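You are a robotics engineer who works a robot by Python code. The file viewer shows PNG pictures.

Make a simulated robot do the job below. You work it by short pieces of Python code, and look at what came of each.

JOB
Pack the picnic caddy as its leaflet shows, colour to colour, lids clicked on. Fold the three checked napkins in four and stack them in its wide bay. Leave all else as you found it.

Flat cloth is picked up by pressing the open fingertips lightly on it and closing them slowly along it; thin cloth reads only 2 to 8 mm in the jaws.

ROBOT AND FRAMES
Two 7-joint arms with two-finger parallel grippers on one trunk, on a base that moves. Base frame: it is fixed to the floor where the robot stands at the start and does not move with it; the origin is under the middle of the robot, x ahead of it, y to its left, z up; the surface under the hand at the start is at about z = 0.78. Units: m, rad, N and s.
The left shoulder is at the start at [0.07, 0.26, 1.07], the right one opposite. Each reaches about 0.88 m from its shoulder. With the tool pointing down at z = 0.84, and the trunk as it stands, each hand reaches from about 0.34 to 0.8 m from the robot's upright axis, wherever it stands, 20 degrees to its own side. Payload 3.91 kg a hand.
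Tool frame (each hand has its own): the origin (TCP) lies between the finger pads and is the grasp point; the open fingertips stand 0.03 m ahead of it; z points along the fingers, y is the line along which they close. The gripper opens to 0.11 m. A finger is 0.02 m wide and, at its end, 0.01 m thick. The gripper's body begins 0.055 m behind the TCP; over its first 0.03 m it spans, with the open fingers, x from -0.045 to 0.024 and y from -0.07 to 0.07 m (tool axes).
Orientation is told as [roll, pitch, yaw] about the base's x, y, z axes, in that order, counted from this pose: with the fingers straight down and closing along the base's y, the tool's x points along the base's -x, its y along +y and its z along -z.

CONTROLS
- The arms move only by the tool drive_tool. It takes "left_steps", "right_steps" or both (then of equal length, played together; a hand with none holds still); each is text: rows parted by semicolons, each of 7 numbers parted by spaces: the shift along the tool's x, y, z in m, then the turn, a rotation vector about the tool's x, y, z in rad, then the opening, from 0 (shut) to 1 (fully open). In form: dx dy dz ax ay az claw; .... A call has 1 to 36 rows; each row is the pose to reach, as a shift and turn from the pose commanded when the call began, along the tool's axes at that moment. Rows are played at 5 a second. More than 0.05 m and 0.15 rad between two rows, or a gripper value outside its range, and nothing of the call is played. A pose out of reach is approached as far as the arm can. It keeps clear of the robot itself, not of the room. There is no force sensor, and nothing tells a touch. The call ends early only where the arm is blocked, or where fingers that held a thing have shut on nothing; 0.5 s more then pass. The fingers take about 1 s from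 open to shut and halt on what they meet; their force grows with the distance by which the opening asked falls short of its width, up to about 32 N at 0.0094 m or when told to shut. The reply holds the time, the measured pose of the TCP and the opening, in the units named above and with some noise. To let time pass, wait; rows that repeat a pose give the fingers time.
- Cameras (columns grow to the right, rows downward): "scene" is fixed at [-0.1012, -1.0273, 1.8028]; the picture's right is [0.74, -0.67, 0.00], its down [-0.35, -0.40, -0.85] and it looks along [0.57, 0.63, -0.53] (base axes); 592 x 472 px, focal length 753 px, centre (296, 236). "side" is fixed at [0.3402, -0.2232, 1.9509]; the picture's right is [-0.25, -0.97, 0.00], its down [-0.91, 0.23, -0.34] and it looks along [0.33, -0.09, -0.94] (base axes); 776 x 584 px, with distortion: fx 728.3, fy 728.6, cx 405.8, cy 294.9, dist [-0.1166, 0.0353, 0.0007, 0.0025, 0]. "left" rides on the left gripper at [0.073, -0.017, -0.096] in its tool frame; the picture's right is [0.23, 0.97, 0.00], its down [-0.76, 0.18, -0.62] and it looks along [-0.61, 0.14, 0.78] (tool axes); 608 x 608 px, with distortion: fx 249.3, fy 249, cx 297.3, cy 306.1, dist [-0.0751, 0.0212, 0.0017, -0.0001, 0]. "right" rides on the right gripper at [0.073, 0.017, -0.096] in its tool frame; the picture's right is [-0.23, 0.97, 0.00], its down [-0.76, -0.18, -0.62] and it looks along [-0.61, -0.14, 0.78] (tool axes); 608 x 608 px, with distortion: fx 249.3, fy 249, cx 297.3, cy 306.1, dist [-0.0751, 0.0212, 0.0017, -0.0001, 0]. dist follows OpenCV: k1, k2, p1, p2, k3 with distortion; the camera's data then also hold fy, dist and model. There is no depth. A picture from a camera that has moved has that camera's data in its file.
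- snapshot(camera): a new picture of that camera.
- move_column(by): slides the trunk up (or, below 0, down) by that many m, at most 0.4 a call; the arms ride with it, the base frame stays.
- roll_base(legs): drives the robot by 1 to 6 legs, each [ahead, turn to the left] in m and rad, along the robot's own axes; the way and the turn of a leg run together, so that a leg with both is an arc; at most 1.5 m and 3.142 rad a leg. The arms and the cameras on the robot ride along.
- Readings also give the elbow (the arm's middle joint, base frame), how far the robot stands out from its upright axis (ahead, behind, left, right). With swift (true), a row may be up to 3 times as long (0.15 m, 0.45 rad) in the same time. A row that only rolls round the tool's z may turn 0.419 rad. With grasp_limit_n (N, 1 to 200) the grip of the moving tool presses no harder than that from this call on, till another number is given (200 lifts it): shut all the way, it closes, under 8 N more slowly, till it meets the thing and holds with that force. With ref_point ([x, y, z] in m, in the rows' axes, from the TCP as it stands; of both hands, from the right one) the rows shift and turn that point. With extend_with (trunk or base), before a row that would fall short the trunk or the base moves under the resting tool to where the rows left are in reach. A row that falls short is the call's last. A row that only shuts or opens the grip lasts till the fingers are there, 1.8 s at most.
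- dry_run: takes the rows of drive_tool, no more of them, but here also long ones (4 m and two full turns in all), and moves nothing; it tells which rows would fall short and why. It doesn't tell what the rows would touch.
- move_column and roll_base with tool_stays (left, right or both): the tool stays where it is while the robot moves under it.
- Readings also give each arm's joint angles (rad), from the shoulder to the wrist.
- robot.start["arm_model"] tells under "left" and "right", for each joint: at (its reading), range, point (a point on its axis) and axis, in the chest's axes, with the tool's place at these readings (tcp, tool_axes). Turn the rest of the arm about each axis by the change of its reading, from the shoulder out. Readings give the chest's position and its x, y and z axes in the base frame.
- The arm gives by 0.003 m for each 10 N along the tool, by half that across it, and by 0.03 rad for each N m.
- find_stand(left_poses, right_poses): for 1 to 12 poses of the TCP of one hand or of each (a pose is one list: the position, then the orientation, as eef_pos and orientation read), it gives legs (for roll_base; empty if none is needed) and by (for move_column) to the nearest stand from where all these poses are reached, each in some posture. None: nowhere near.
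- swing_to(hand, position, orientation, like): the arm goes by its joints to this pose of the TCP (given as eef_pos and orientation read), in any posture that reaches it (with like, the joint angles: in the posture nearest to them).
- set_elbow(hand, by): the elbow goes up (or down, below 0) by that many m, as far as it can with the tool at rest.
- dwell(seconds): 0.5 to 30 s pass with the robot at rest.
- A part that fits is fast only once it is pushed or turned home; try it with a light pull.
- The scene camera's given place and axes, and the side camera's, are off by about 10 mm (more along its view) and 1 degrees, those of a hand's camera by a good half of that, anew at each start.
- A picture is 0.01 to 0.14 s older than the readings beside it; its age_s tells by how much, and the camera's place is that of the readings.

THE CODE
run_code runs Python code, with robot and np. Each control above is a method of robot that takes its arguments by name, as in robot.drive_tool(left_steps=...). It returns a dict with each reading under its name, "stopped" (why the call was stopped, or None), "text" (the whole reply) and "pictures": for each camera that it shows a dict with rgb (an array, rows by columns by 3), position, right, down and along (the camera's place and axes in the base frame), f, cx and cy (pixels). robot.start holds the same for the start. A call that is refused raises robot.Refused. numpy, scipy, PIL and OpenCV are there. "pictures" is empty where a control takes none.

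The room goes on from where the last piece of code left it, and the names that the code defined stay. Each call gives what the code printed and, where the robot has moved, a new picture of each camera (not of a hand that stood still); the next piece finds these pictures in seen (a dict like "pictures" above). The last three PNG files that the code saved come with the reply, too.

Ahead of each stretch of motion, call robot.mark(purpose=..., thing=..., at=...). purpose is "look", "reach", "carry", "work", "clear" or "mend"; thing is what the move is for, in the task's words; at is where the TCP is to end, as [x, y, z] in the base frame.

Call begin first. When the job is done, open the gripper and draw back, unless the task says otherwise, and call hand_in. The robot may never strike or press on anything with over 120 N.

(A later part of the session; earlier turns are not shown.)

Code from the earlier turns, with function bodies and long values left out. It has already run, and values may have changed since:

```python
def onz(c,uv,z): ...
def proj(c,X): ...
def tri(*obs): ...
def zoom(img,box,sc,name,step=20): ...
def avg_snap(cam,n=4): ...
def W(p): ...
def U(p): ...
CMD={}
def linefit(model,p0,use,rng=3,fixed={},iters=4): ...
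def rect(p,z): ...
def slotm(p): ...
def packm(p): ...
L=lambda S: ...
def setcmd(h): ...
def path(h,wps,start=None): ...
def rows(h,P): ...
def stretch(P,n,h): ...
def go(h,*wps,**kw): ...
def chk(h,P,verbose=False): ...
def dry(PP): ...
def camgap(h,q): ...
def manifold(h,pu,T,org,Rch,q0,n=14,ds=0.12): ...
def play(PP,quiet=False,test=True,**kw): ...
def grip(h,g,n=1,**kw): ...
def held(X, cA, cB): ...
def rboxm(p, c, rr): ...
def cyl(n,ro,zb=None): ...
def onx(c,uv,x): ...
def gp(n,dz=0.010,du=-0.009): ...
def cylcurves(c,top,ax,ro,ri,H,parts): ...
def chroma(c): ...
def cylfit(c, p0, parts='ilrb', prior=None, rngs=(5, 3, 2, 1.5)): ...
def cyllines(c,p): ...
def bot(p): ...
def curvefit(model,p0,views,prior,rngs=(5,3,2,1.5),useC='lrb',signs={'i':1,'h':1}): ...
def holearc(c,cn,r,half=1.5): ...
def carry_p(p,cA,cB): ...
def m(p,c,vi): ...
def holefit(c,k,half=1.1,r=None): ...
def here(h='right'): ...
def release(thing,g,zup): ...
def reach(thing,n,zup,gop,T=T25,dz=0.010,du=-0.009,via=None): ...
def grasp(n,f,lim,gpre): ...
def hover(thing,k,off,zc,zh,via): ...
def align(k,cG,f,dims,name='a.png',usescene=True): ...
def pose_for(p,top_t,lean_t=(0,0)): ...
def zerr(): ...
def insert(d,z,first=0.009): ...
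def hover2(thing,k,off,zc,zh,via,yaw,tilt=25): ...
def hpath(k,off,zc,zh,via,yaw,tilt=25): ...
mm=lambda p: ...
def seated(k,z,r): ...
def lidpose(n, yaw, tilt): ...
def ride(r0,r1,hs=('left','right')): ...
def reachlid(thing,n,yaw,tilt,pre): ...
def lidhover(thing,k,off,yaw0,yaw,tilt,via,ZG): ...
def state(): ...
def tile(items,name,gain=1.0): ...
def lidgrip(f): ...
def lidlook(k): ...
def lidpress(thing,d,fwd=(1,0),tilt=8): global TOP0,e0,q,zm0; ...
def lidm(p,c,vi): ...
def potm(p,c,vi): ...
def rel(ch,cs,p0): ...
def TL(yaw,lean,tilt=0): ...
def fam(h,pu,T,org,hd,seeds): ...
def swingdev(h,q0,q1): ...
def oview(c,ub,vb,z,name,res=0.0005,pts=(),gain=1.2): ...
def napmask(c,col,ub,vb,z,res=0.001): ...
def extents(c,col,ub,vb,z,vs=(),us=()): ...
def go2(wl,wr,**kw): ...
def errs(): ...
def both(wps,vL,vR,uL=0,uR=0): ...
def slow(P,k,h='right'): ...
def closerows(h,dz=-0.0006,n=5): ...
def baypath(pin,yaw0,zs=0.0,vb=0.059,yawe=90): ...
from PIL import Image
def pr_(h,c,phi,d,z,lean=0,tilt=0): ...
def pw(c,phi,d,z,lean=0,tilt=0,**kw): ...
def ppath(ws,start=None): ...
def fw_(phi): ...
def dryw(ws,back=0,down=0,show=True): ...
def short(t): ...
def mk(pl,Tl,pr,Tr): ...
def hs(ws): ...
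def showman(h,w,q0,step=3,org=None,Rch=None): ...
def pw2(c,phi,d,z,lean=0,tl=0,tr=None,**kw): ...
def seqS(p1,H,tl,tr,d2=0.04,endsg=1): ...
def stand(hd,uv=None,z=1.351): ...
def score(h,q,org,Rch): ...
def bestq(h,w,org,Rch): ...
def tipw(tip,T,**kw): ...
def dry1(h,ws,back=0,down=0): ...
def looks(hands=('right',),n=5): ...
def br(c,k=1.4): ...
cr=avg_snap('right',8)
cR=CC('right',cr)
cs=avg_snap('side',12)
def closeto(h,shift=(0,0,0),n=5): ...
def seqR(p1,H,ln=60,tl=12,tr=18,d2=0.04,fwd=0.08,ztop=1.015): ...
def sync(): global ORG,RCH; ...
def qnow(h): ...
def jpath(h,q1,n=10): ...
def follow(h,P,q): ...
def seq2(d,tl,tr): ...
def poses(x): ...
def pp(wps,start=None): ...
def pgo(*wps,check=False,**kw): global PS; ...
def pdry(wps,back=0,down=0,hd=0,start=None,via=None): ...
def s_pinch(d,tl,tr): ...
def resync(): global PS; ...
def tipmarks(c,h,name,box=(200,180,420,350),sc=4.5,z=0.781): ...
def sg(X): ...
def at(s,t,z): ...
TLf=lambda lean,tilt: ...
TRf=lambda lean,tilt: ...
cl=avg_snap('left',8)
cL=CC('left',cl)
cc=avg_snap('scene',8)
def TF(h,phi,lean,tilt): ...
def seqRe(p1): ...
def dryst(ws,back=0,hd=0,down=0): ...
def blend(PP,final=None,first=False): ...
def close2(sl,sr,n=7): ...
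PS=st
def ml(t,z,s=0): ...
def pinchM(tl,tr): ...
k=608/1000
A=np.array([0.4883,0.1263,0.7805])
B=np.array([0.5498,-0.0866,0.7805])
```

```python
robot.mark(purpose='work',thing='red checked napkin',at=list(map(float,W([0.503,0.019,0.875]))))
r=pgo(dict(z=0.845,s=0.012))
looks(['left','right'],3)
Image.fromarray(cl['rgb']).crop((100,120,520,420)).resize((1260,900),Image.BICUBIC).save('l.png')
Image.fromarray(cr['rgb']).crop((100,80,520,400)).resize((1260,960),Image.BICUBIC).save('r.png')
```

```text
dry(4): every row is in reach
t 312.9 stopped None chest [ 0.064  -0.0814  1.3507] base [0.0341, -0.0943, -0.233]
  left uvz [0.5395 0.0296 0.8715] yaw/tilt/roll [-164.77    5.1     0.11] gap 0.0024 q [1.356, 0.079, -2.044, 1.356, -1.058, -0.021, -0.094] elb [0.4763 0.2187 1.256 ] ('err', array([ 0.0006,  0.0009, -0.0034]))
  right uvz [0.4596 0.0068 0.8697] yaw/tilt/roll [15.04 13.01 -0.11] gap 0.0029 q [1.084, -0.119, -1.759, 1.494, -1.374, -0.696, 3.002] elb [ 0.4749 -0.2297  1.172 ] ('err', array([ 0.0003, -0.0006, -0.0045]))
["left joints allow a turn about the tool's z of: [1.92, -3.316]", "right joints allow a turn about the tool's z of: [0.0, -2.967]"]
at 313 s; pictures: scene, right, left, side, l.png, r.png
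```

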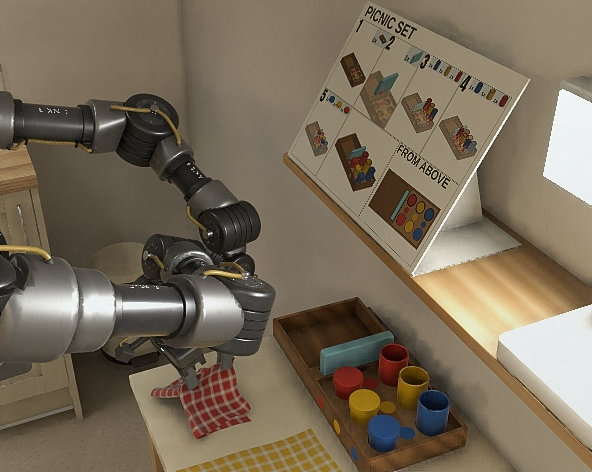

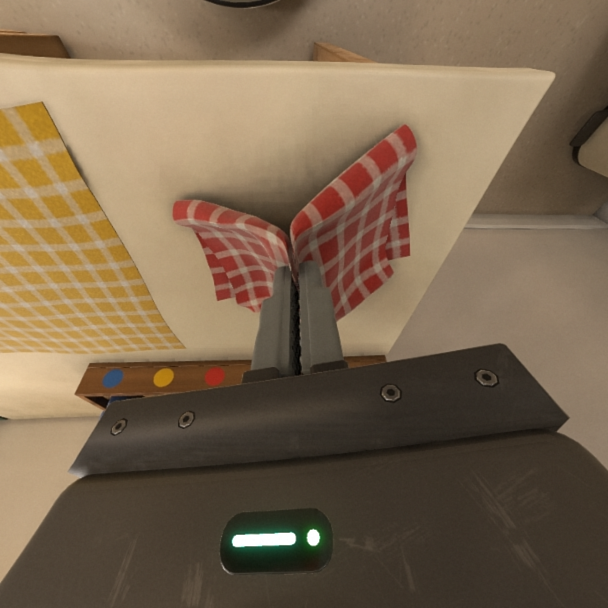

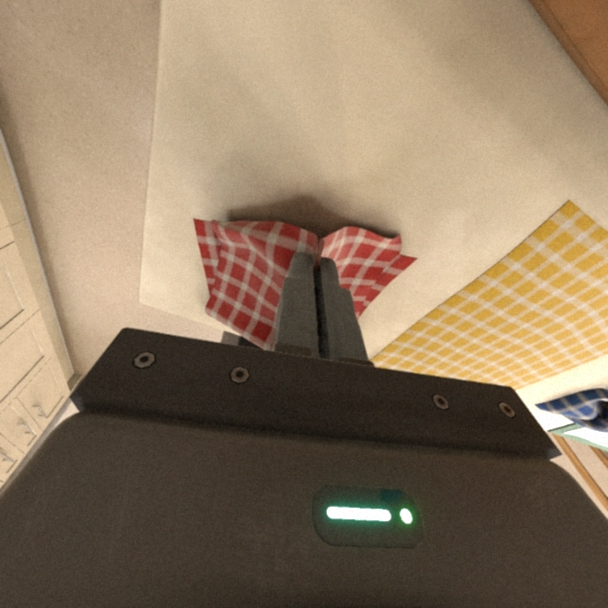

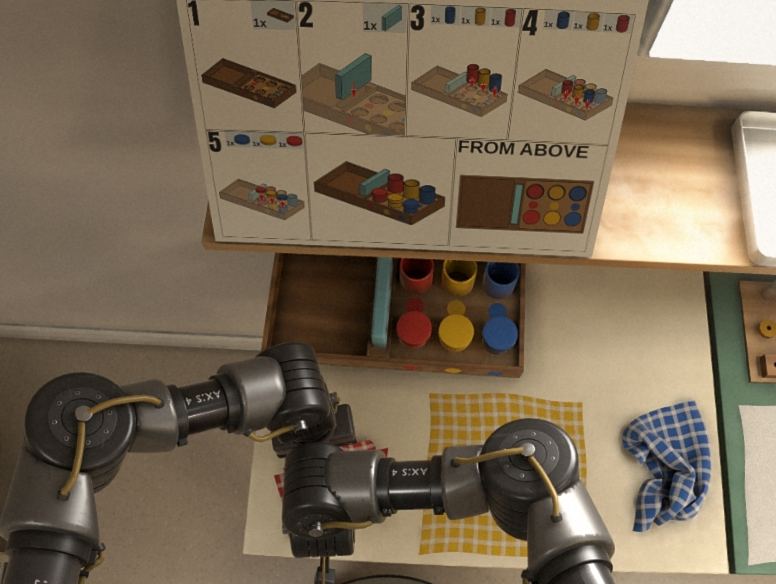

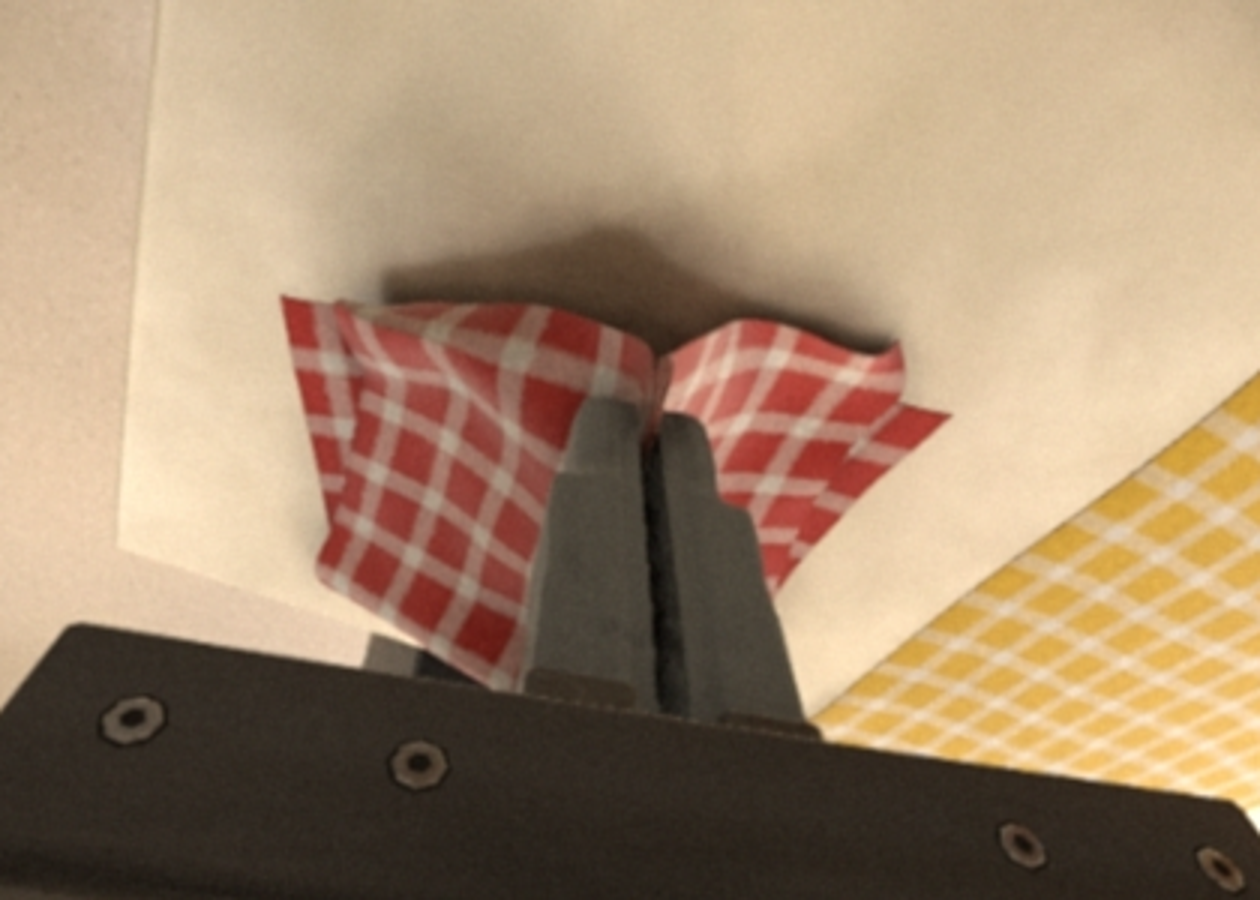

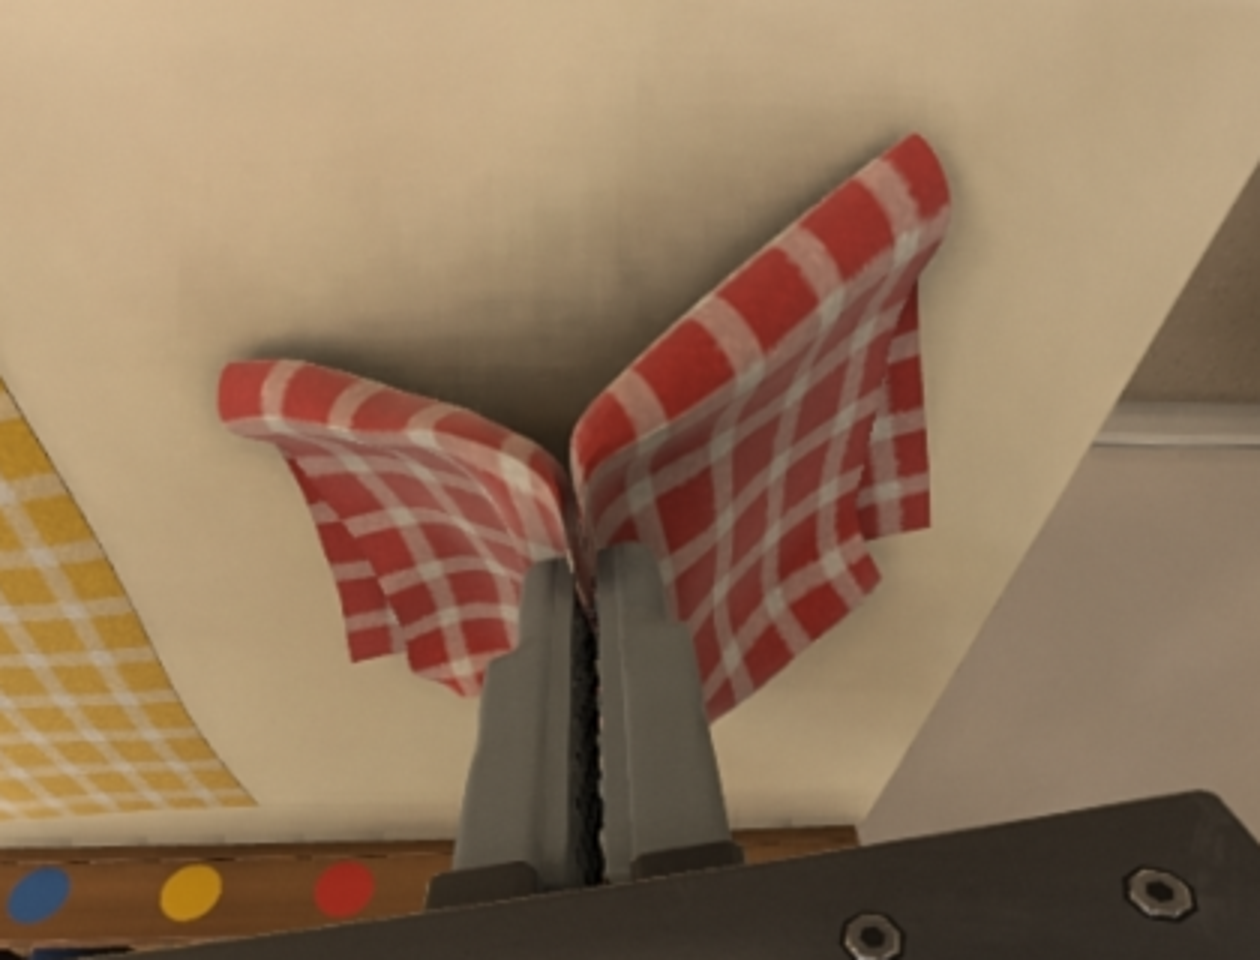

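```python
fl=lambda x,y:(x/3+100-.33,y/3+120-.33); fr=lambda x,y:(x/3+100-.33,y/3+80-.33)
for a,b in [((281,294),(930,527)),((951,414),(352,661))]:
    X,e=tri((cL,fl(*a)),(cR,fr(*b))); print(U(X),e, U(onz(cL,fl(*a),0.7805)))
for a,b in [((337,301),(880,578)),((900,341),(470,697))]:
    X,e=tri((cL,fl(*a)),(cR,fr(*b))); print('upper',U(X),e)
print('crease',U(onz(cR,fr(925,150),0.785)),U(onz(cR,fr(222,385),0.785)))
zoom(np.clip(cc['rgb']*1.3,0,255).astype(np.uint8),(140,335,270,450),8,'s.png',10)
```

```text
[0.4977 0.1108 0.7816] [0.0003, 0.0003] [0.4969 0.1113 0.7805]
[ 0.5526 -0.0648  0.7813] [0.0006, 0.0006] [ 0.5523 -0.0648  0.7805]
upper [0.5085 0.0959 0.7917] [0.0002, 0.0002]
upper [ 0.5643 -0.0287  0.7899] [0.0018, 0.0018]
crease [0.4028 0.0718 0.785 ] [ 0.4521 -0.0736  0.785 ]
at 313 s; pictures: s.png
```

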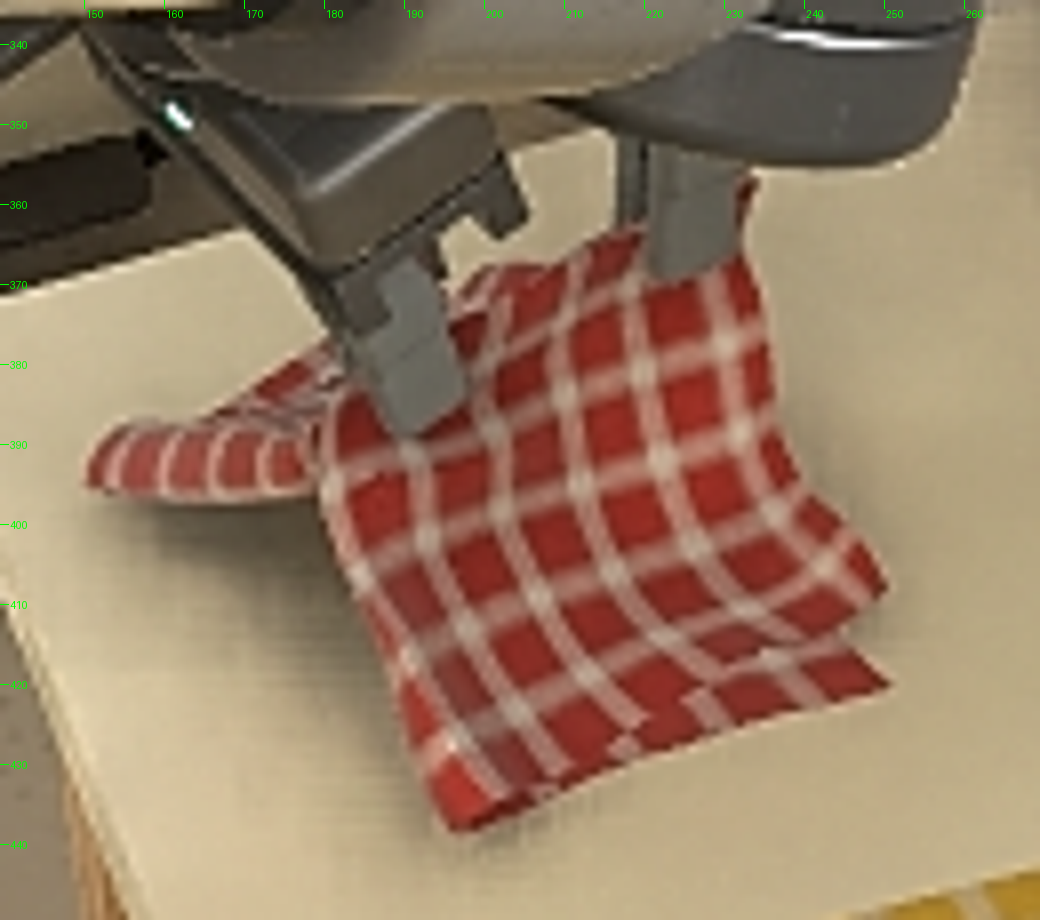

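```python
robot.mark(purpose='mend',thing='red checked napkin',at=list(map(float,CMD['left'][0]+[0,0,-0.012])))
p,R=CMD['left']
P=[(p+[0,0,dz],R,g/0.11) for dz,g in [(-0.006,0.0),(-0.012,0.0),(-0.012,0.02),(-0.012,0.045),(-0.012,0.07)]]
r=play({'left':P},test=False)
looks(['left','right'],3)
Image.fromarray(cl['rgb']).crop((100,120,520,420)).resize((1260,900),Image.BICUBIC).save('l.png')
zoom(np.clip(cc['rgb']*1.3,0,255).astype(np.uint8),(140,335,270,450),8,'s.png',10)
```

```text
t 314.6 stopped None chest [ 0.064  -0.0816  1.3508] base [0.0341, -0.0943, -0.233]
  left uvz [0.5398 0.0294 0.8592] yaw/tilt/roll [-164.77    5.33    0.11] gap 0.0704 q [1.333, 0.068, -2.054, 1.318, -1.042, -0.021, -0.117] elb [0.4734 0.2146 1.247 ] ('err', array([ 0.0009,  0.0007, -0.0037]))
["left joints allow a turn about the tool's z of: [1.745, -3.316]"]
at 315 s; pictures: scene, left, side, l.png, s.png
```

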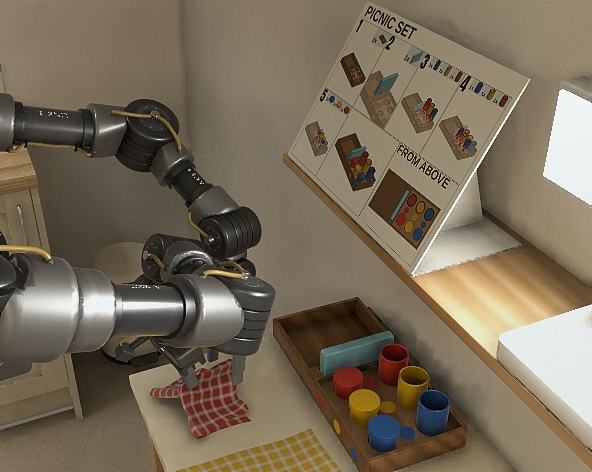

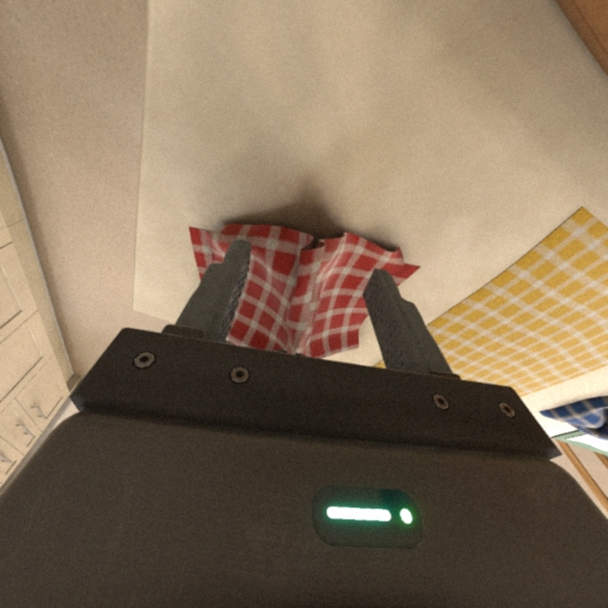

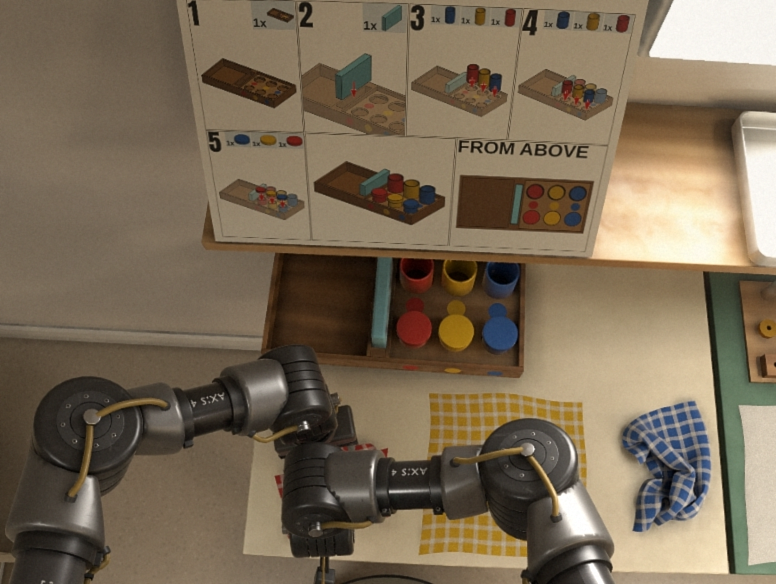

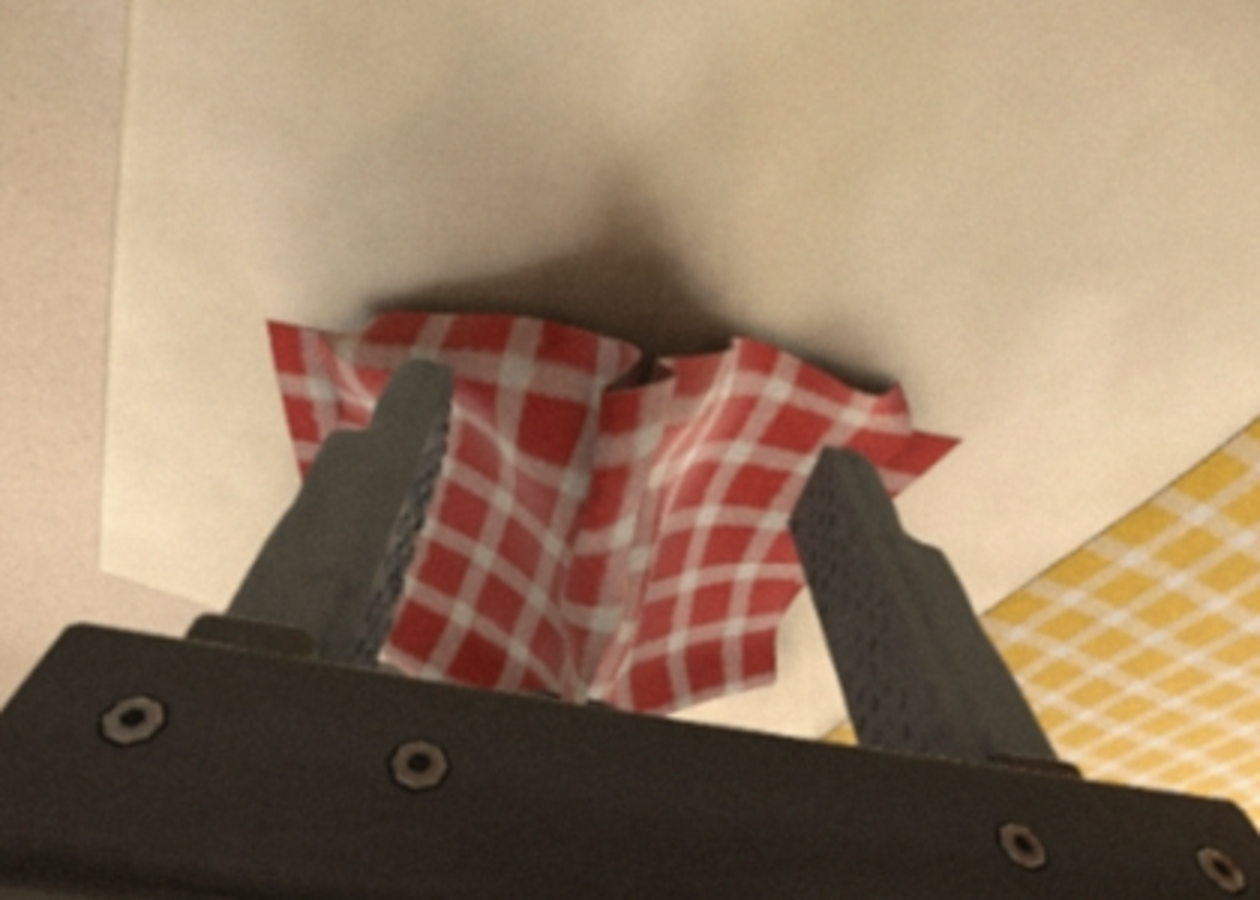

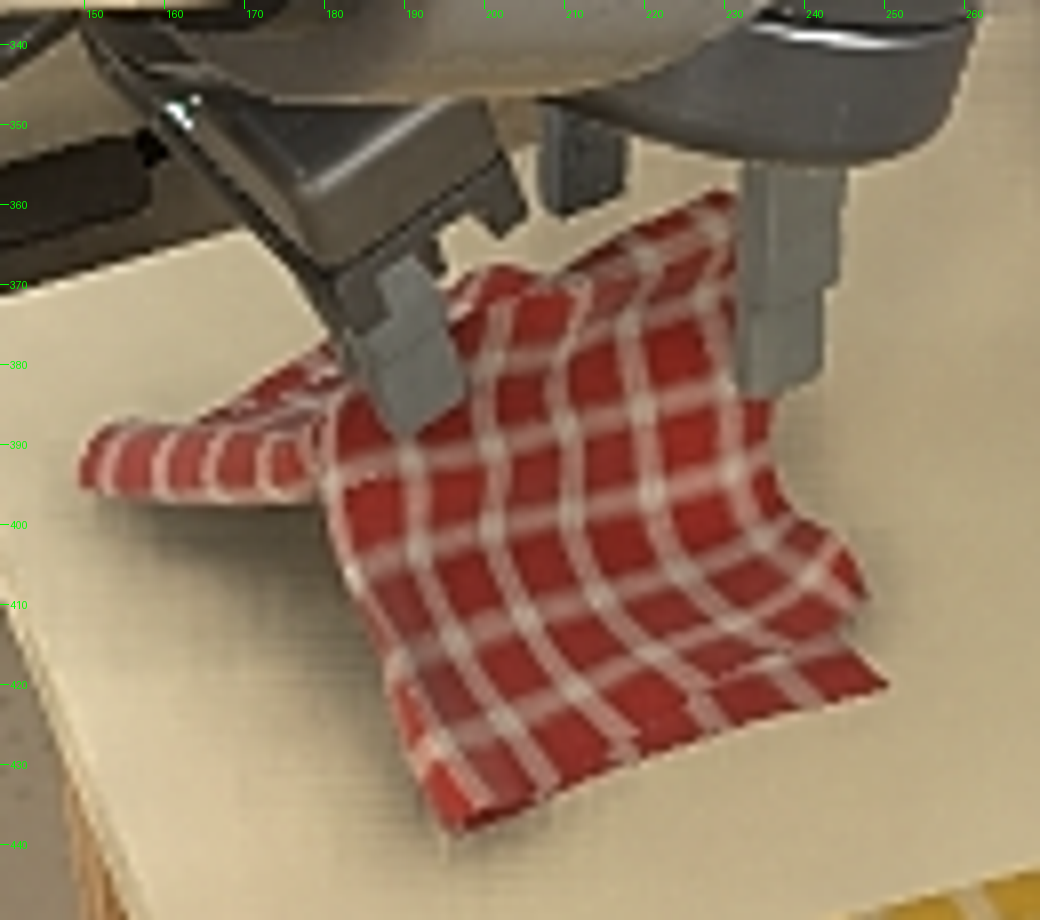

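```python
m=np.array([np.cos(np.radians(15)),np.sin(np.radians(15)),0])
tipL=U(CMD['left'][0]+0.03*CMD['left'][1][:,2]); print(tipL)
```

```text
[0.5363 0.028  0.833 ]
at 315 s; pictures: none, as the robot has not moved
```

```python
tip=np.r_[(tipL-0.018*m)[:2],0.826]
w=tipw(tip,TF('left',-75,0,22),g=0.075,v=0.012)
robot.mark(purpose='reach',thing='red checked napkin',at=list(map(float,W(w['p']))))
r=go('left',w)
looks(['left','right'],3)
Image.fromarray(cl['rgb']).crop((100,120,520,420)).resize((1260,900),Image.BICUBIC).save('l.png')
zoom(np.clip(cc['rgb']*1.3,0,255).astype(np.uint8),(140,335,270,450),8,'s.png',10)
```

```text
dry(3): every row is in reach
t 315.7 stopped None chest [ 0.064  -0.0819  1.3508] base [0.0341, -0.0943, -0.233]
  left uvz [0.5306 0.0265 0.8504] yaw/tilt/roll [-164.71   22.12   -0.11] gap 0.0755 q [1.285, -0.021, -2.087, 0.988, -1.117, 0.387, -0.33] elb [0.4696 0.1817 1.23  ] ('err', array([ 0.0008,  0.0003, -0.0034]))
["left joints allow a turn about the tool's z of: [2.967, -3.491]"]
at 316 s; pictures: scene, left, side, l.png, s.png
```

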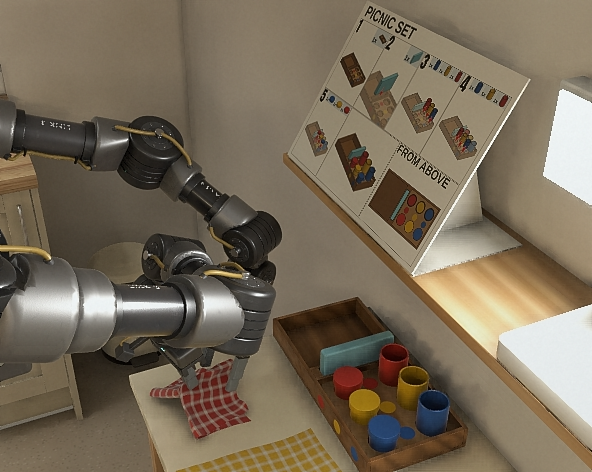

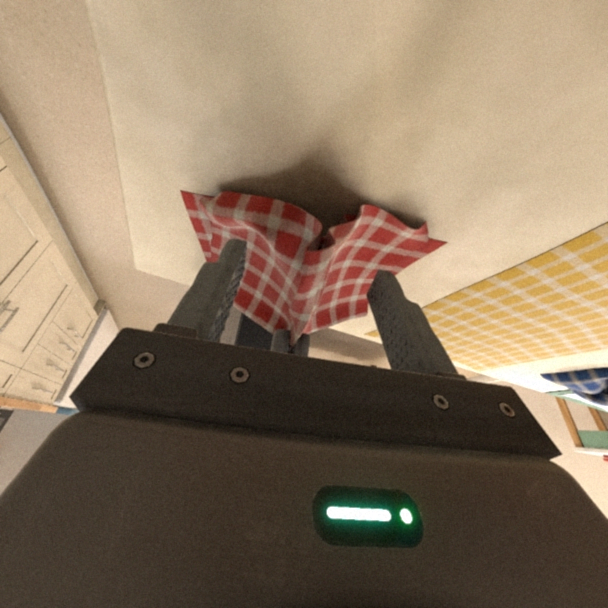

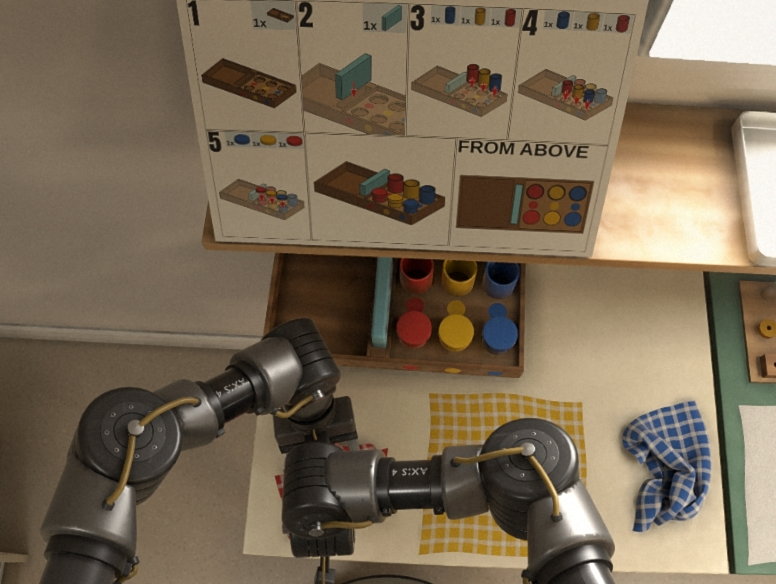

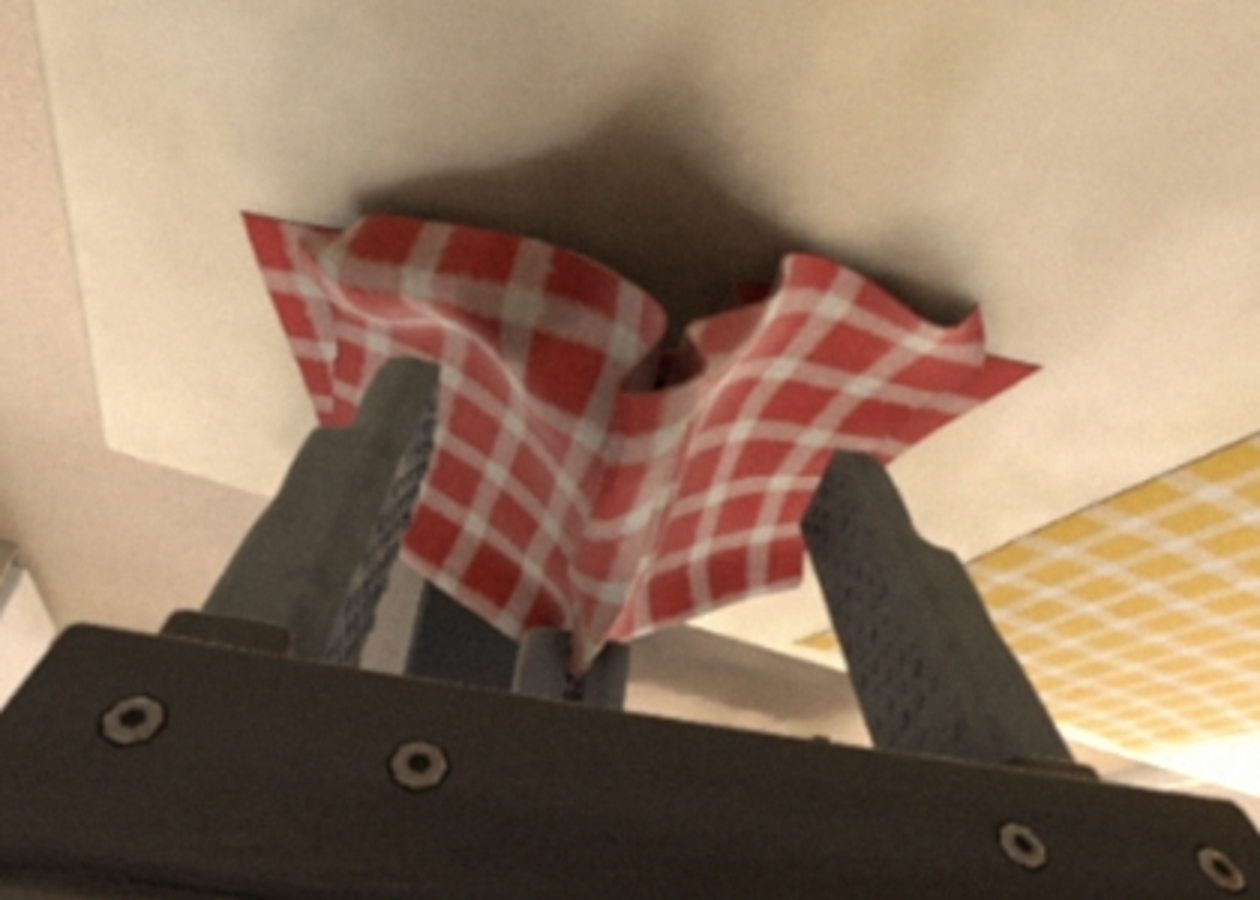

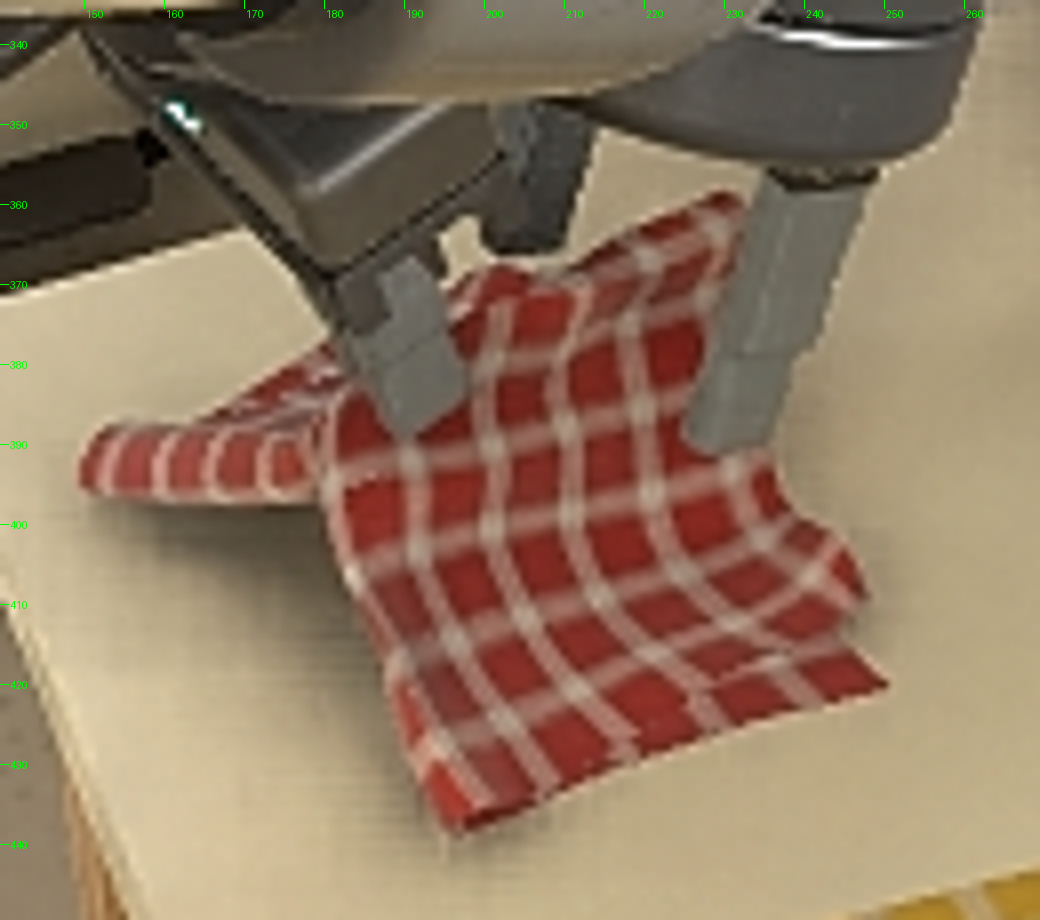

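```python
cl8=avg_snap('left',10)
g_=lambda a:np.clip(255*(a/255.)**0.55,0,255).astype(np.uint8)
zoom(g_(cl8['rgb']),(270,180,390,270),10,'l.png',10)
def xyz(p):
    d=np.array(p)-np.r_[tipL[:2],0]; return np.round([d@m,d@np.array([-m[1],m[0],0]),d[2]],4)
for nm,px in [('bit',fl(740,286)),('neck',fl(665,375)),('upL',fl(665,320)),('upR',fl(688,325)),('top',fl(640,393))]:
    print(nm,[list(xyz(U(onz(cL,px,z)))) for z in (0.782,0.80,0.82,0.84)])
print(xyz(U(cL['position'])))
```

```text
bit [[np.float64(-0.0077), np.float64(-0.0166), np.float64(0.782)], [np.float64(0.0062), np.float64(-0.0111), np.float64(0.8)], [np.float64(0.0217), np.float64(-0.005), np.float64(0.82)], [np.float64(0.0372), np.float64(0.0012), np.float64(0.84)]]
neck [[np.float64(-0.0386), np.float64(-0.0089), np.float64(0.782)], [np.float64(-0.0205), np.float64(-0.0044), np.float64(0.8)], [np.float64(-0.0003), np.float64(0.0005), np.float64(0.82)], [np.float64(0.0199), np.float64(0.0055), np.float64(0.84)]]
upL [[np.float64(-0.0216), np.float64(-0.0039), np.float64(0.782)], [np.float64(-0.0058), np.float64(-0.0001), np.float64(0.8)], [np.float64(0.0118), np.float64(0.0041), np.float64(0.82)], [np.float64(0.0294), np.float64(0.0083), np.float64(0.84)]]
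upR [[np.float64(-0.0215), np.float64(-0.0094), np.float64(0.782)], [np.float64(-0.0057), np.float64(-0.0048), np.float64(0.8)], [np.float64(0.0119), np.float64(0.0002), np.float64(0.82)], [np.float64(0.0295), np.float64(0.0052), np.float64(0.84)]]
top [[np.float64(-0.0468), np.float64(-0.0047), np.float64(0.782)], [np.float64(-0.0275), np.float64(-0.0008), np.float64(0.8)], [np.float64(-0.0061), np.float64(0.0036), np.float64(0.82)], [np.float64(0.0153), np.float64(0.0079), np.float64(0.84)]]
[0.0945 0.0239 0.914 ]
at 316 s; pictures: l.png
```

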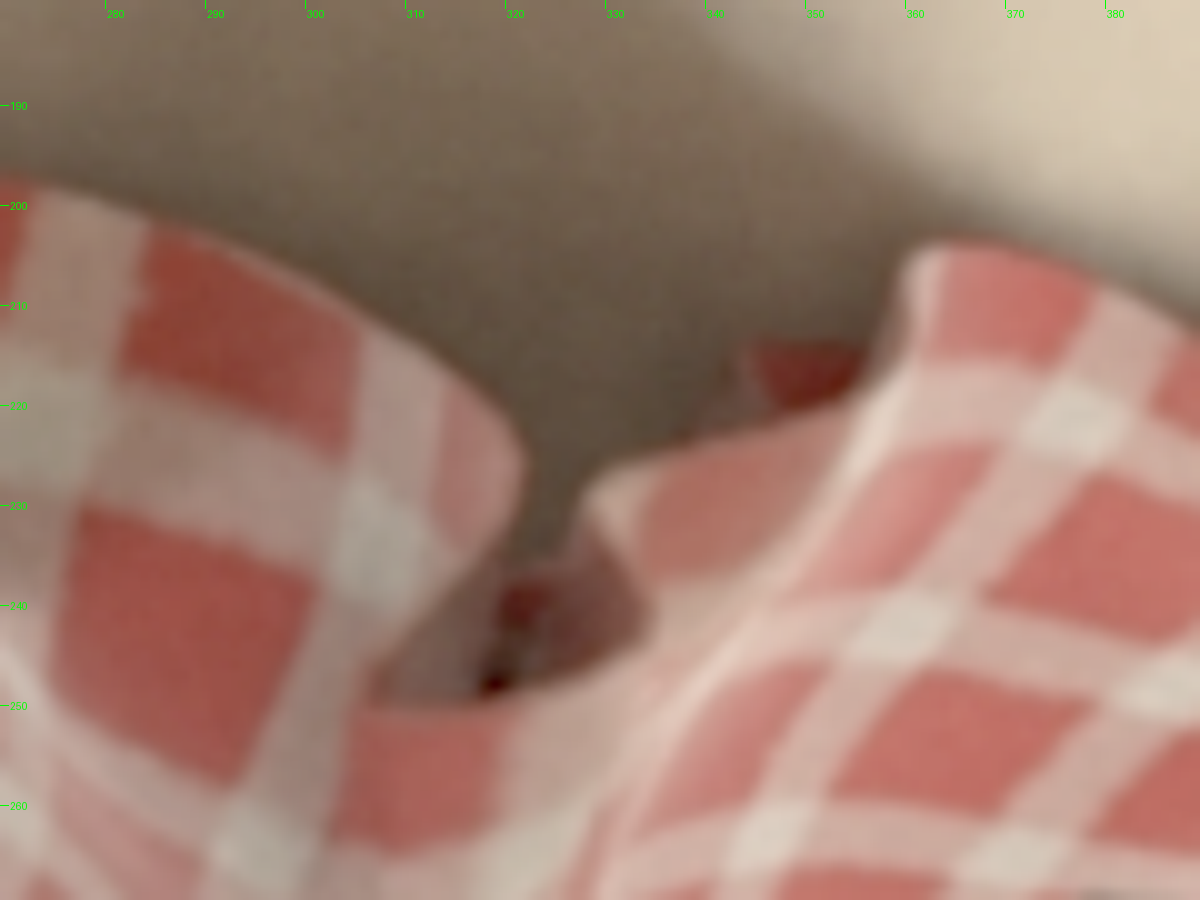

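```python
T=TF('left',-75,0,22)
tip=np.r_[(tipL-0.017*m)[:2],0.806]
w=tipw(tip,T,g=0.06,v=0.012)
robot.mark(purpose='mend',thing='red checked napkin',at=list(map(float,W(w['p']))))
P=path('left',[w]); p,R,g=P[-1]
P+=[(p,R,g*(1-(i+1)/5)) for i in range(5)]+[(p,R,0.0)]
r=play({'left':P},test=False)
tip2=np.r_[(tipL-0.012*m)[:2],0.845]
r=go('left',tipw(tip2,TF('left',-75,0,18),v=0.012))
looks(['left','right'],3)
Image.fromarray(cl['rgb']).crop((100,120,520,420)).resize((1260,900),Image.BICUBIC).save('l.png')
Image.fromarray(cr['rgb']).crop((100,80,520,400)).resize((1260,960),Image.BICUBIC).save('r.png')
zoom(np.clip(cc['rgb']*1.3,0,255).astype(np.uint8),(140,335,270,450),8,'s.png',10)
```

```text
t 328.4 stopped None chest [ 0.064  -0.0816  1.3508] base [0.0341, -0.0943, -0.233]
  left uvz [0.5316 0.0274 0.8307] yaw/tilt/roll [-164.77   22.      0.  ] gap 0.0037 q [1.246, -0.051, -2.121, 0.901, -1.093, 0.412, -0.368] elb [0.464  0.1703 1.216 ] ('err', array([ 0.0008,  0.0009, -0.0031]))
["left joints allow a turn about the tool's z of: [2.967, -3.665]"]
dry(4): every row is in reach
t 329.6 stopped None chest [ 0.0639 -0.0814  1.3508] base [0.0341, -0.0943, -0.233]
  left uvz [0.5336 0.0289 0.8697] yaw/tilt/roll [-164.88   17.88    0.11] gap 0.0037 q [1.326, 0.037, -2.033, 1.141, -1.121, 0.265, -0.253] elb [0.4741 0.2032 1.245 ] ('err', array([-0.0001,  0.0016, -0.0038]))
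["left joints allow a turn about the tool's z of: [3.142, -3.491]"]
at 330 s; pictures: scene, left, side, l.png, r.png, s.png
```

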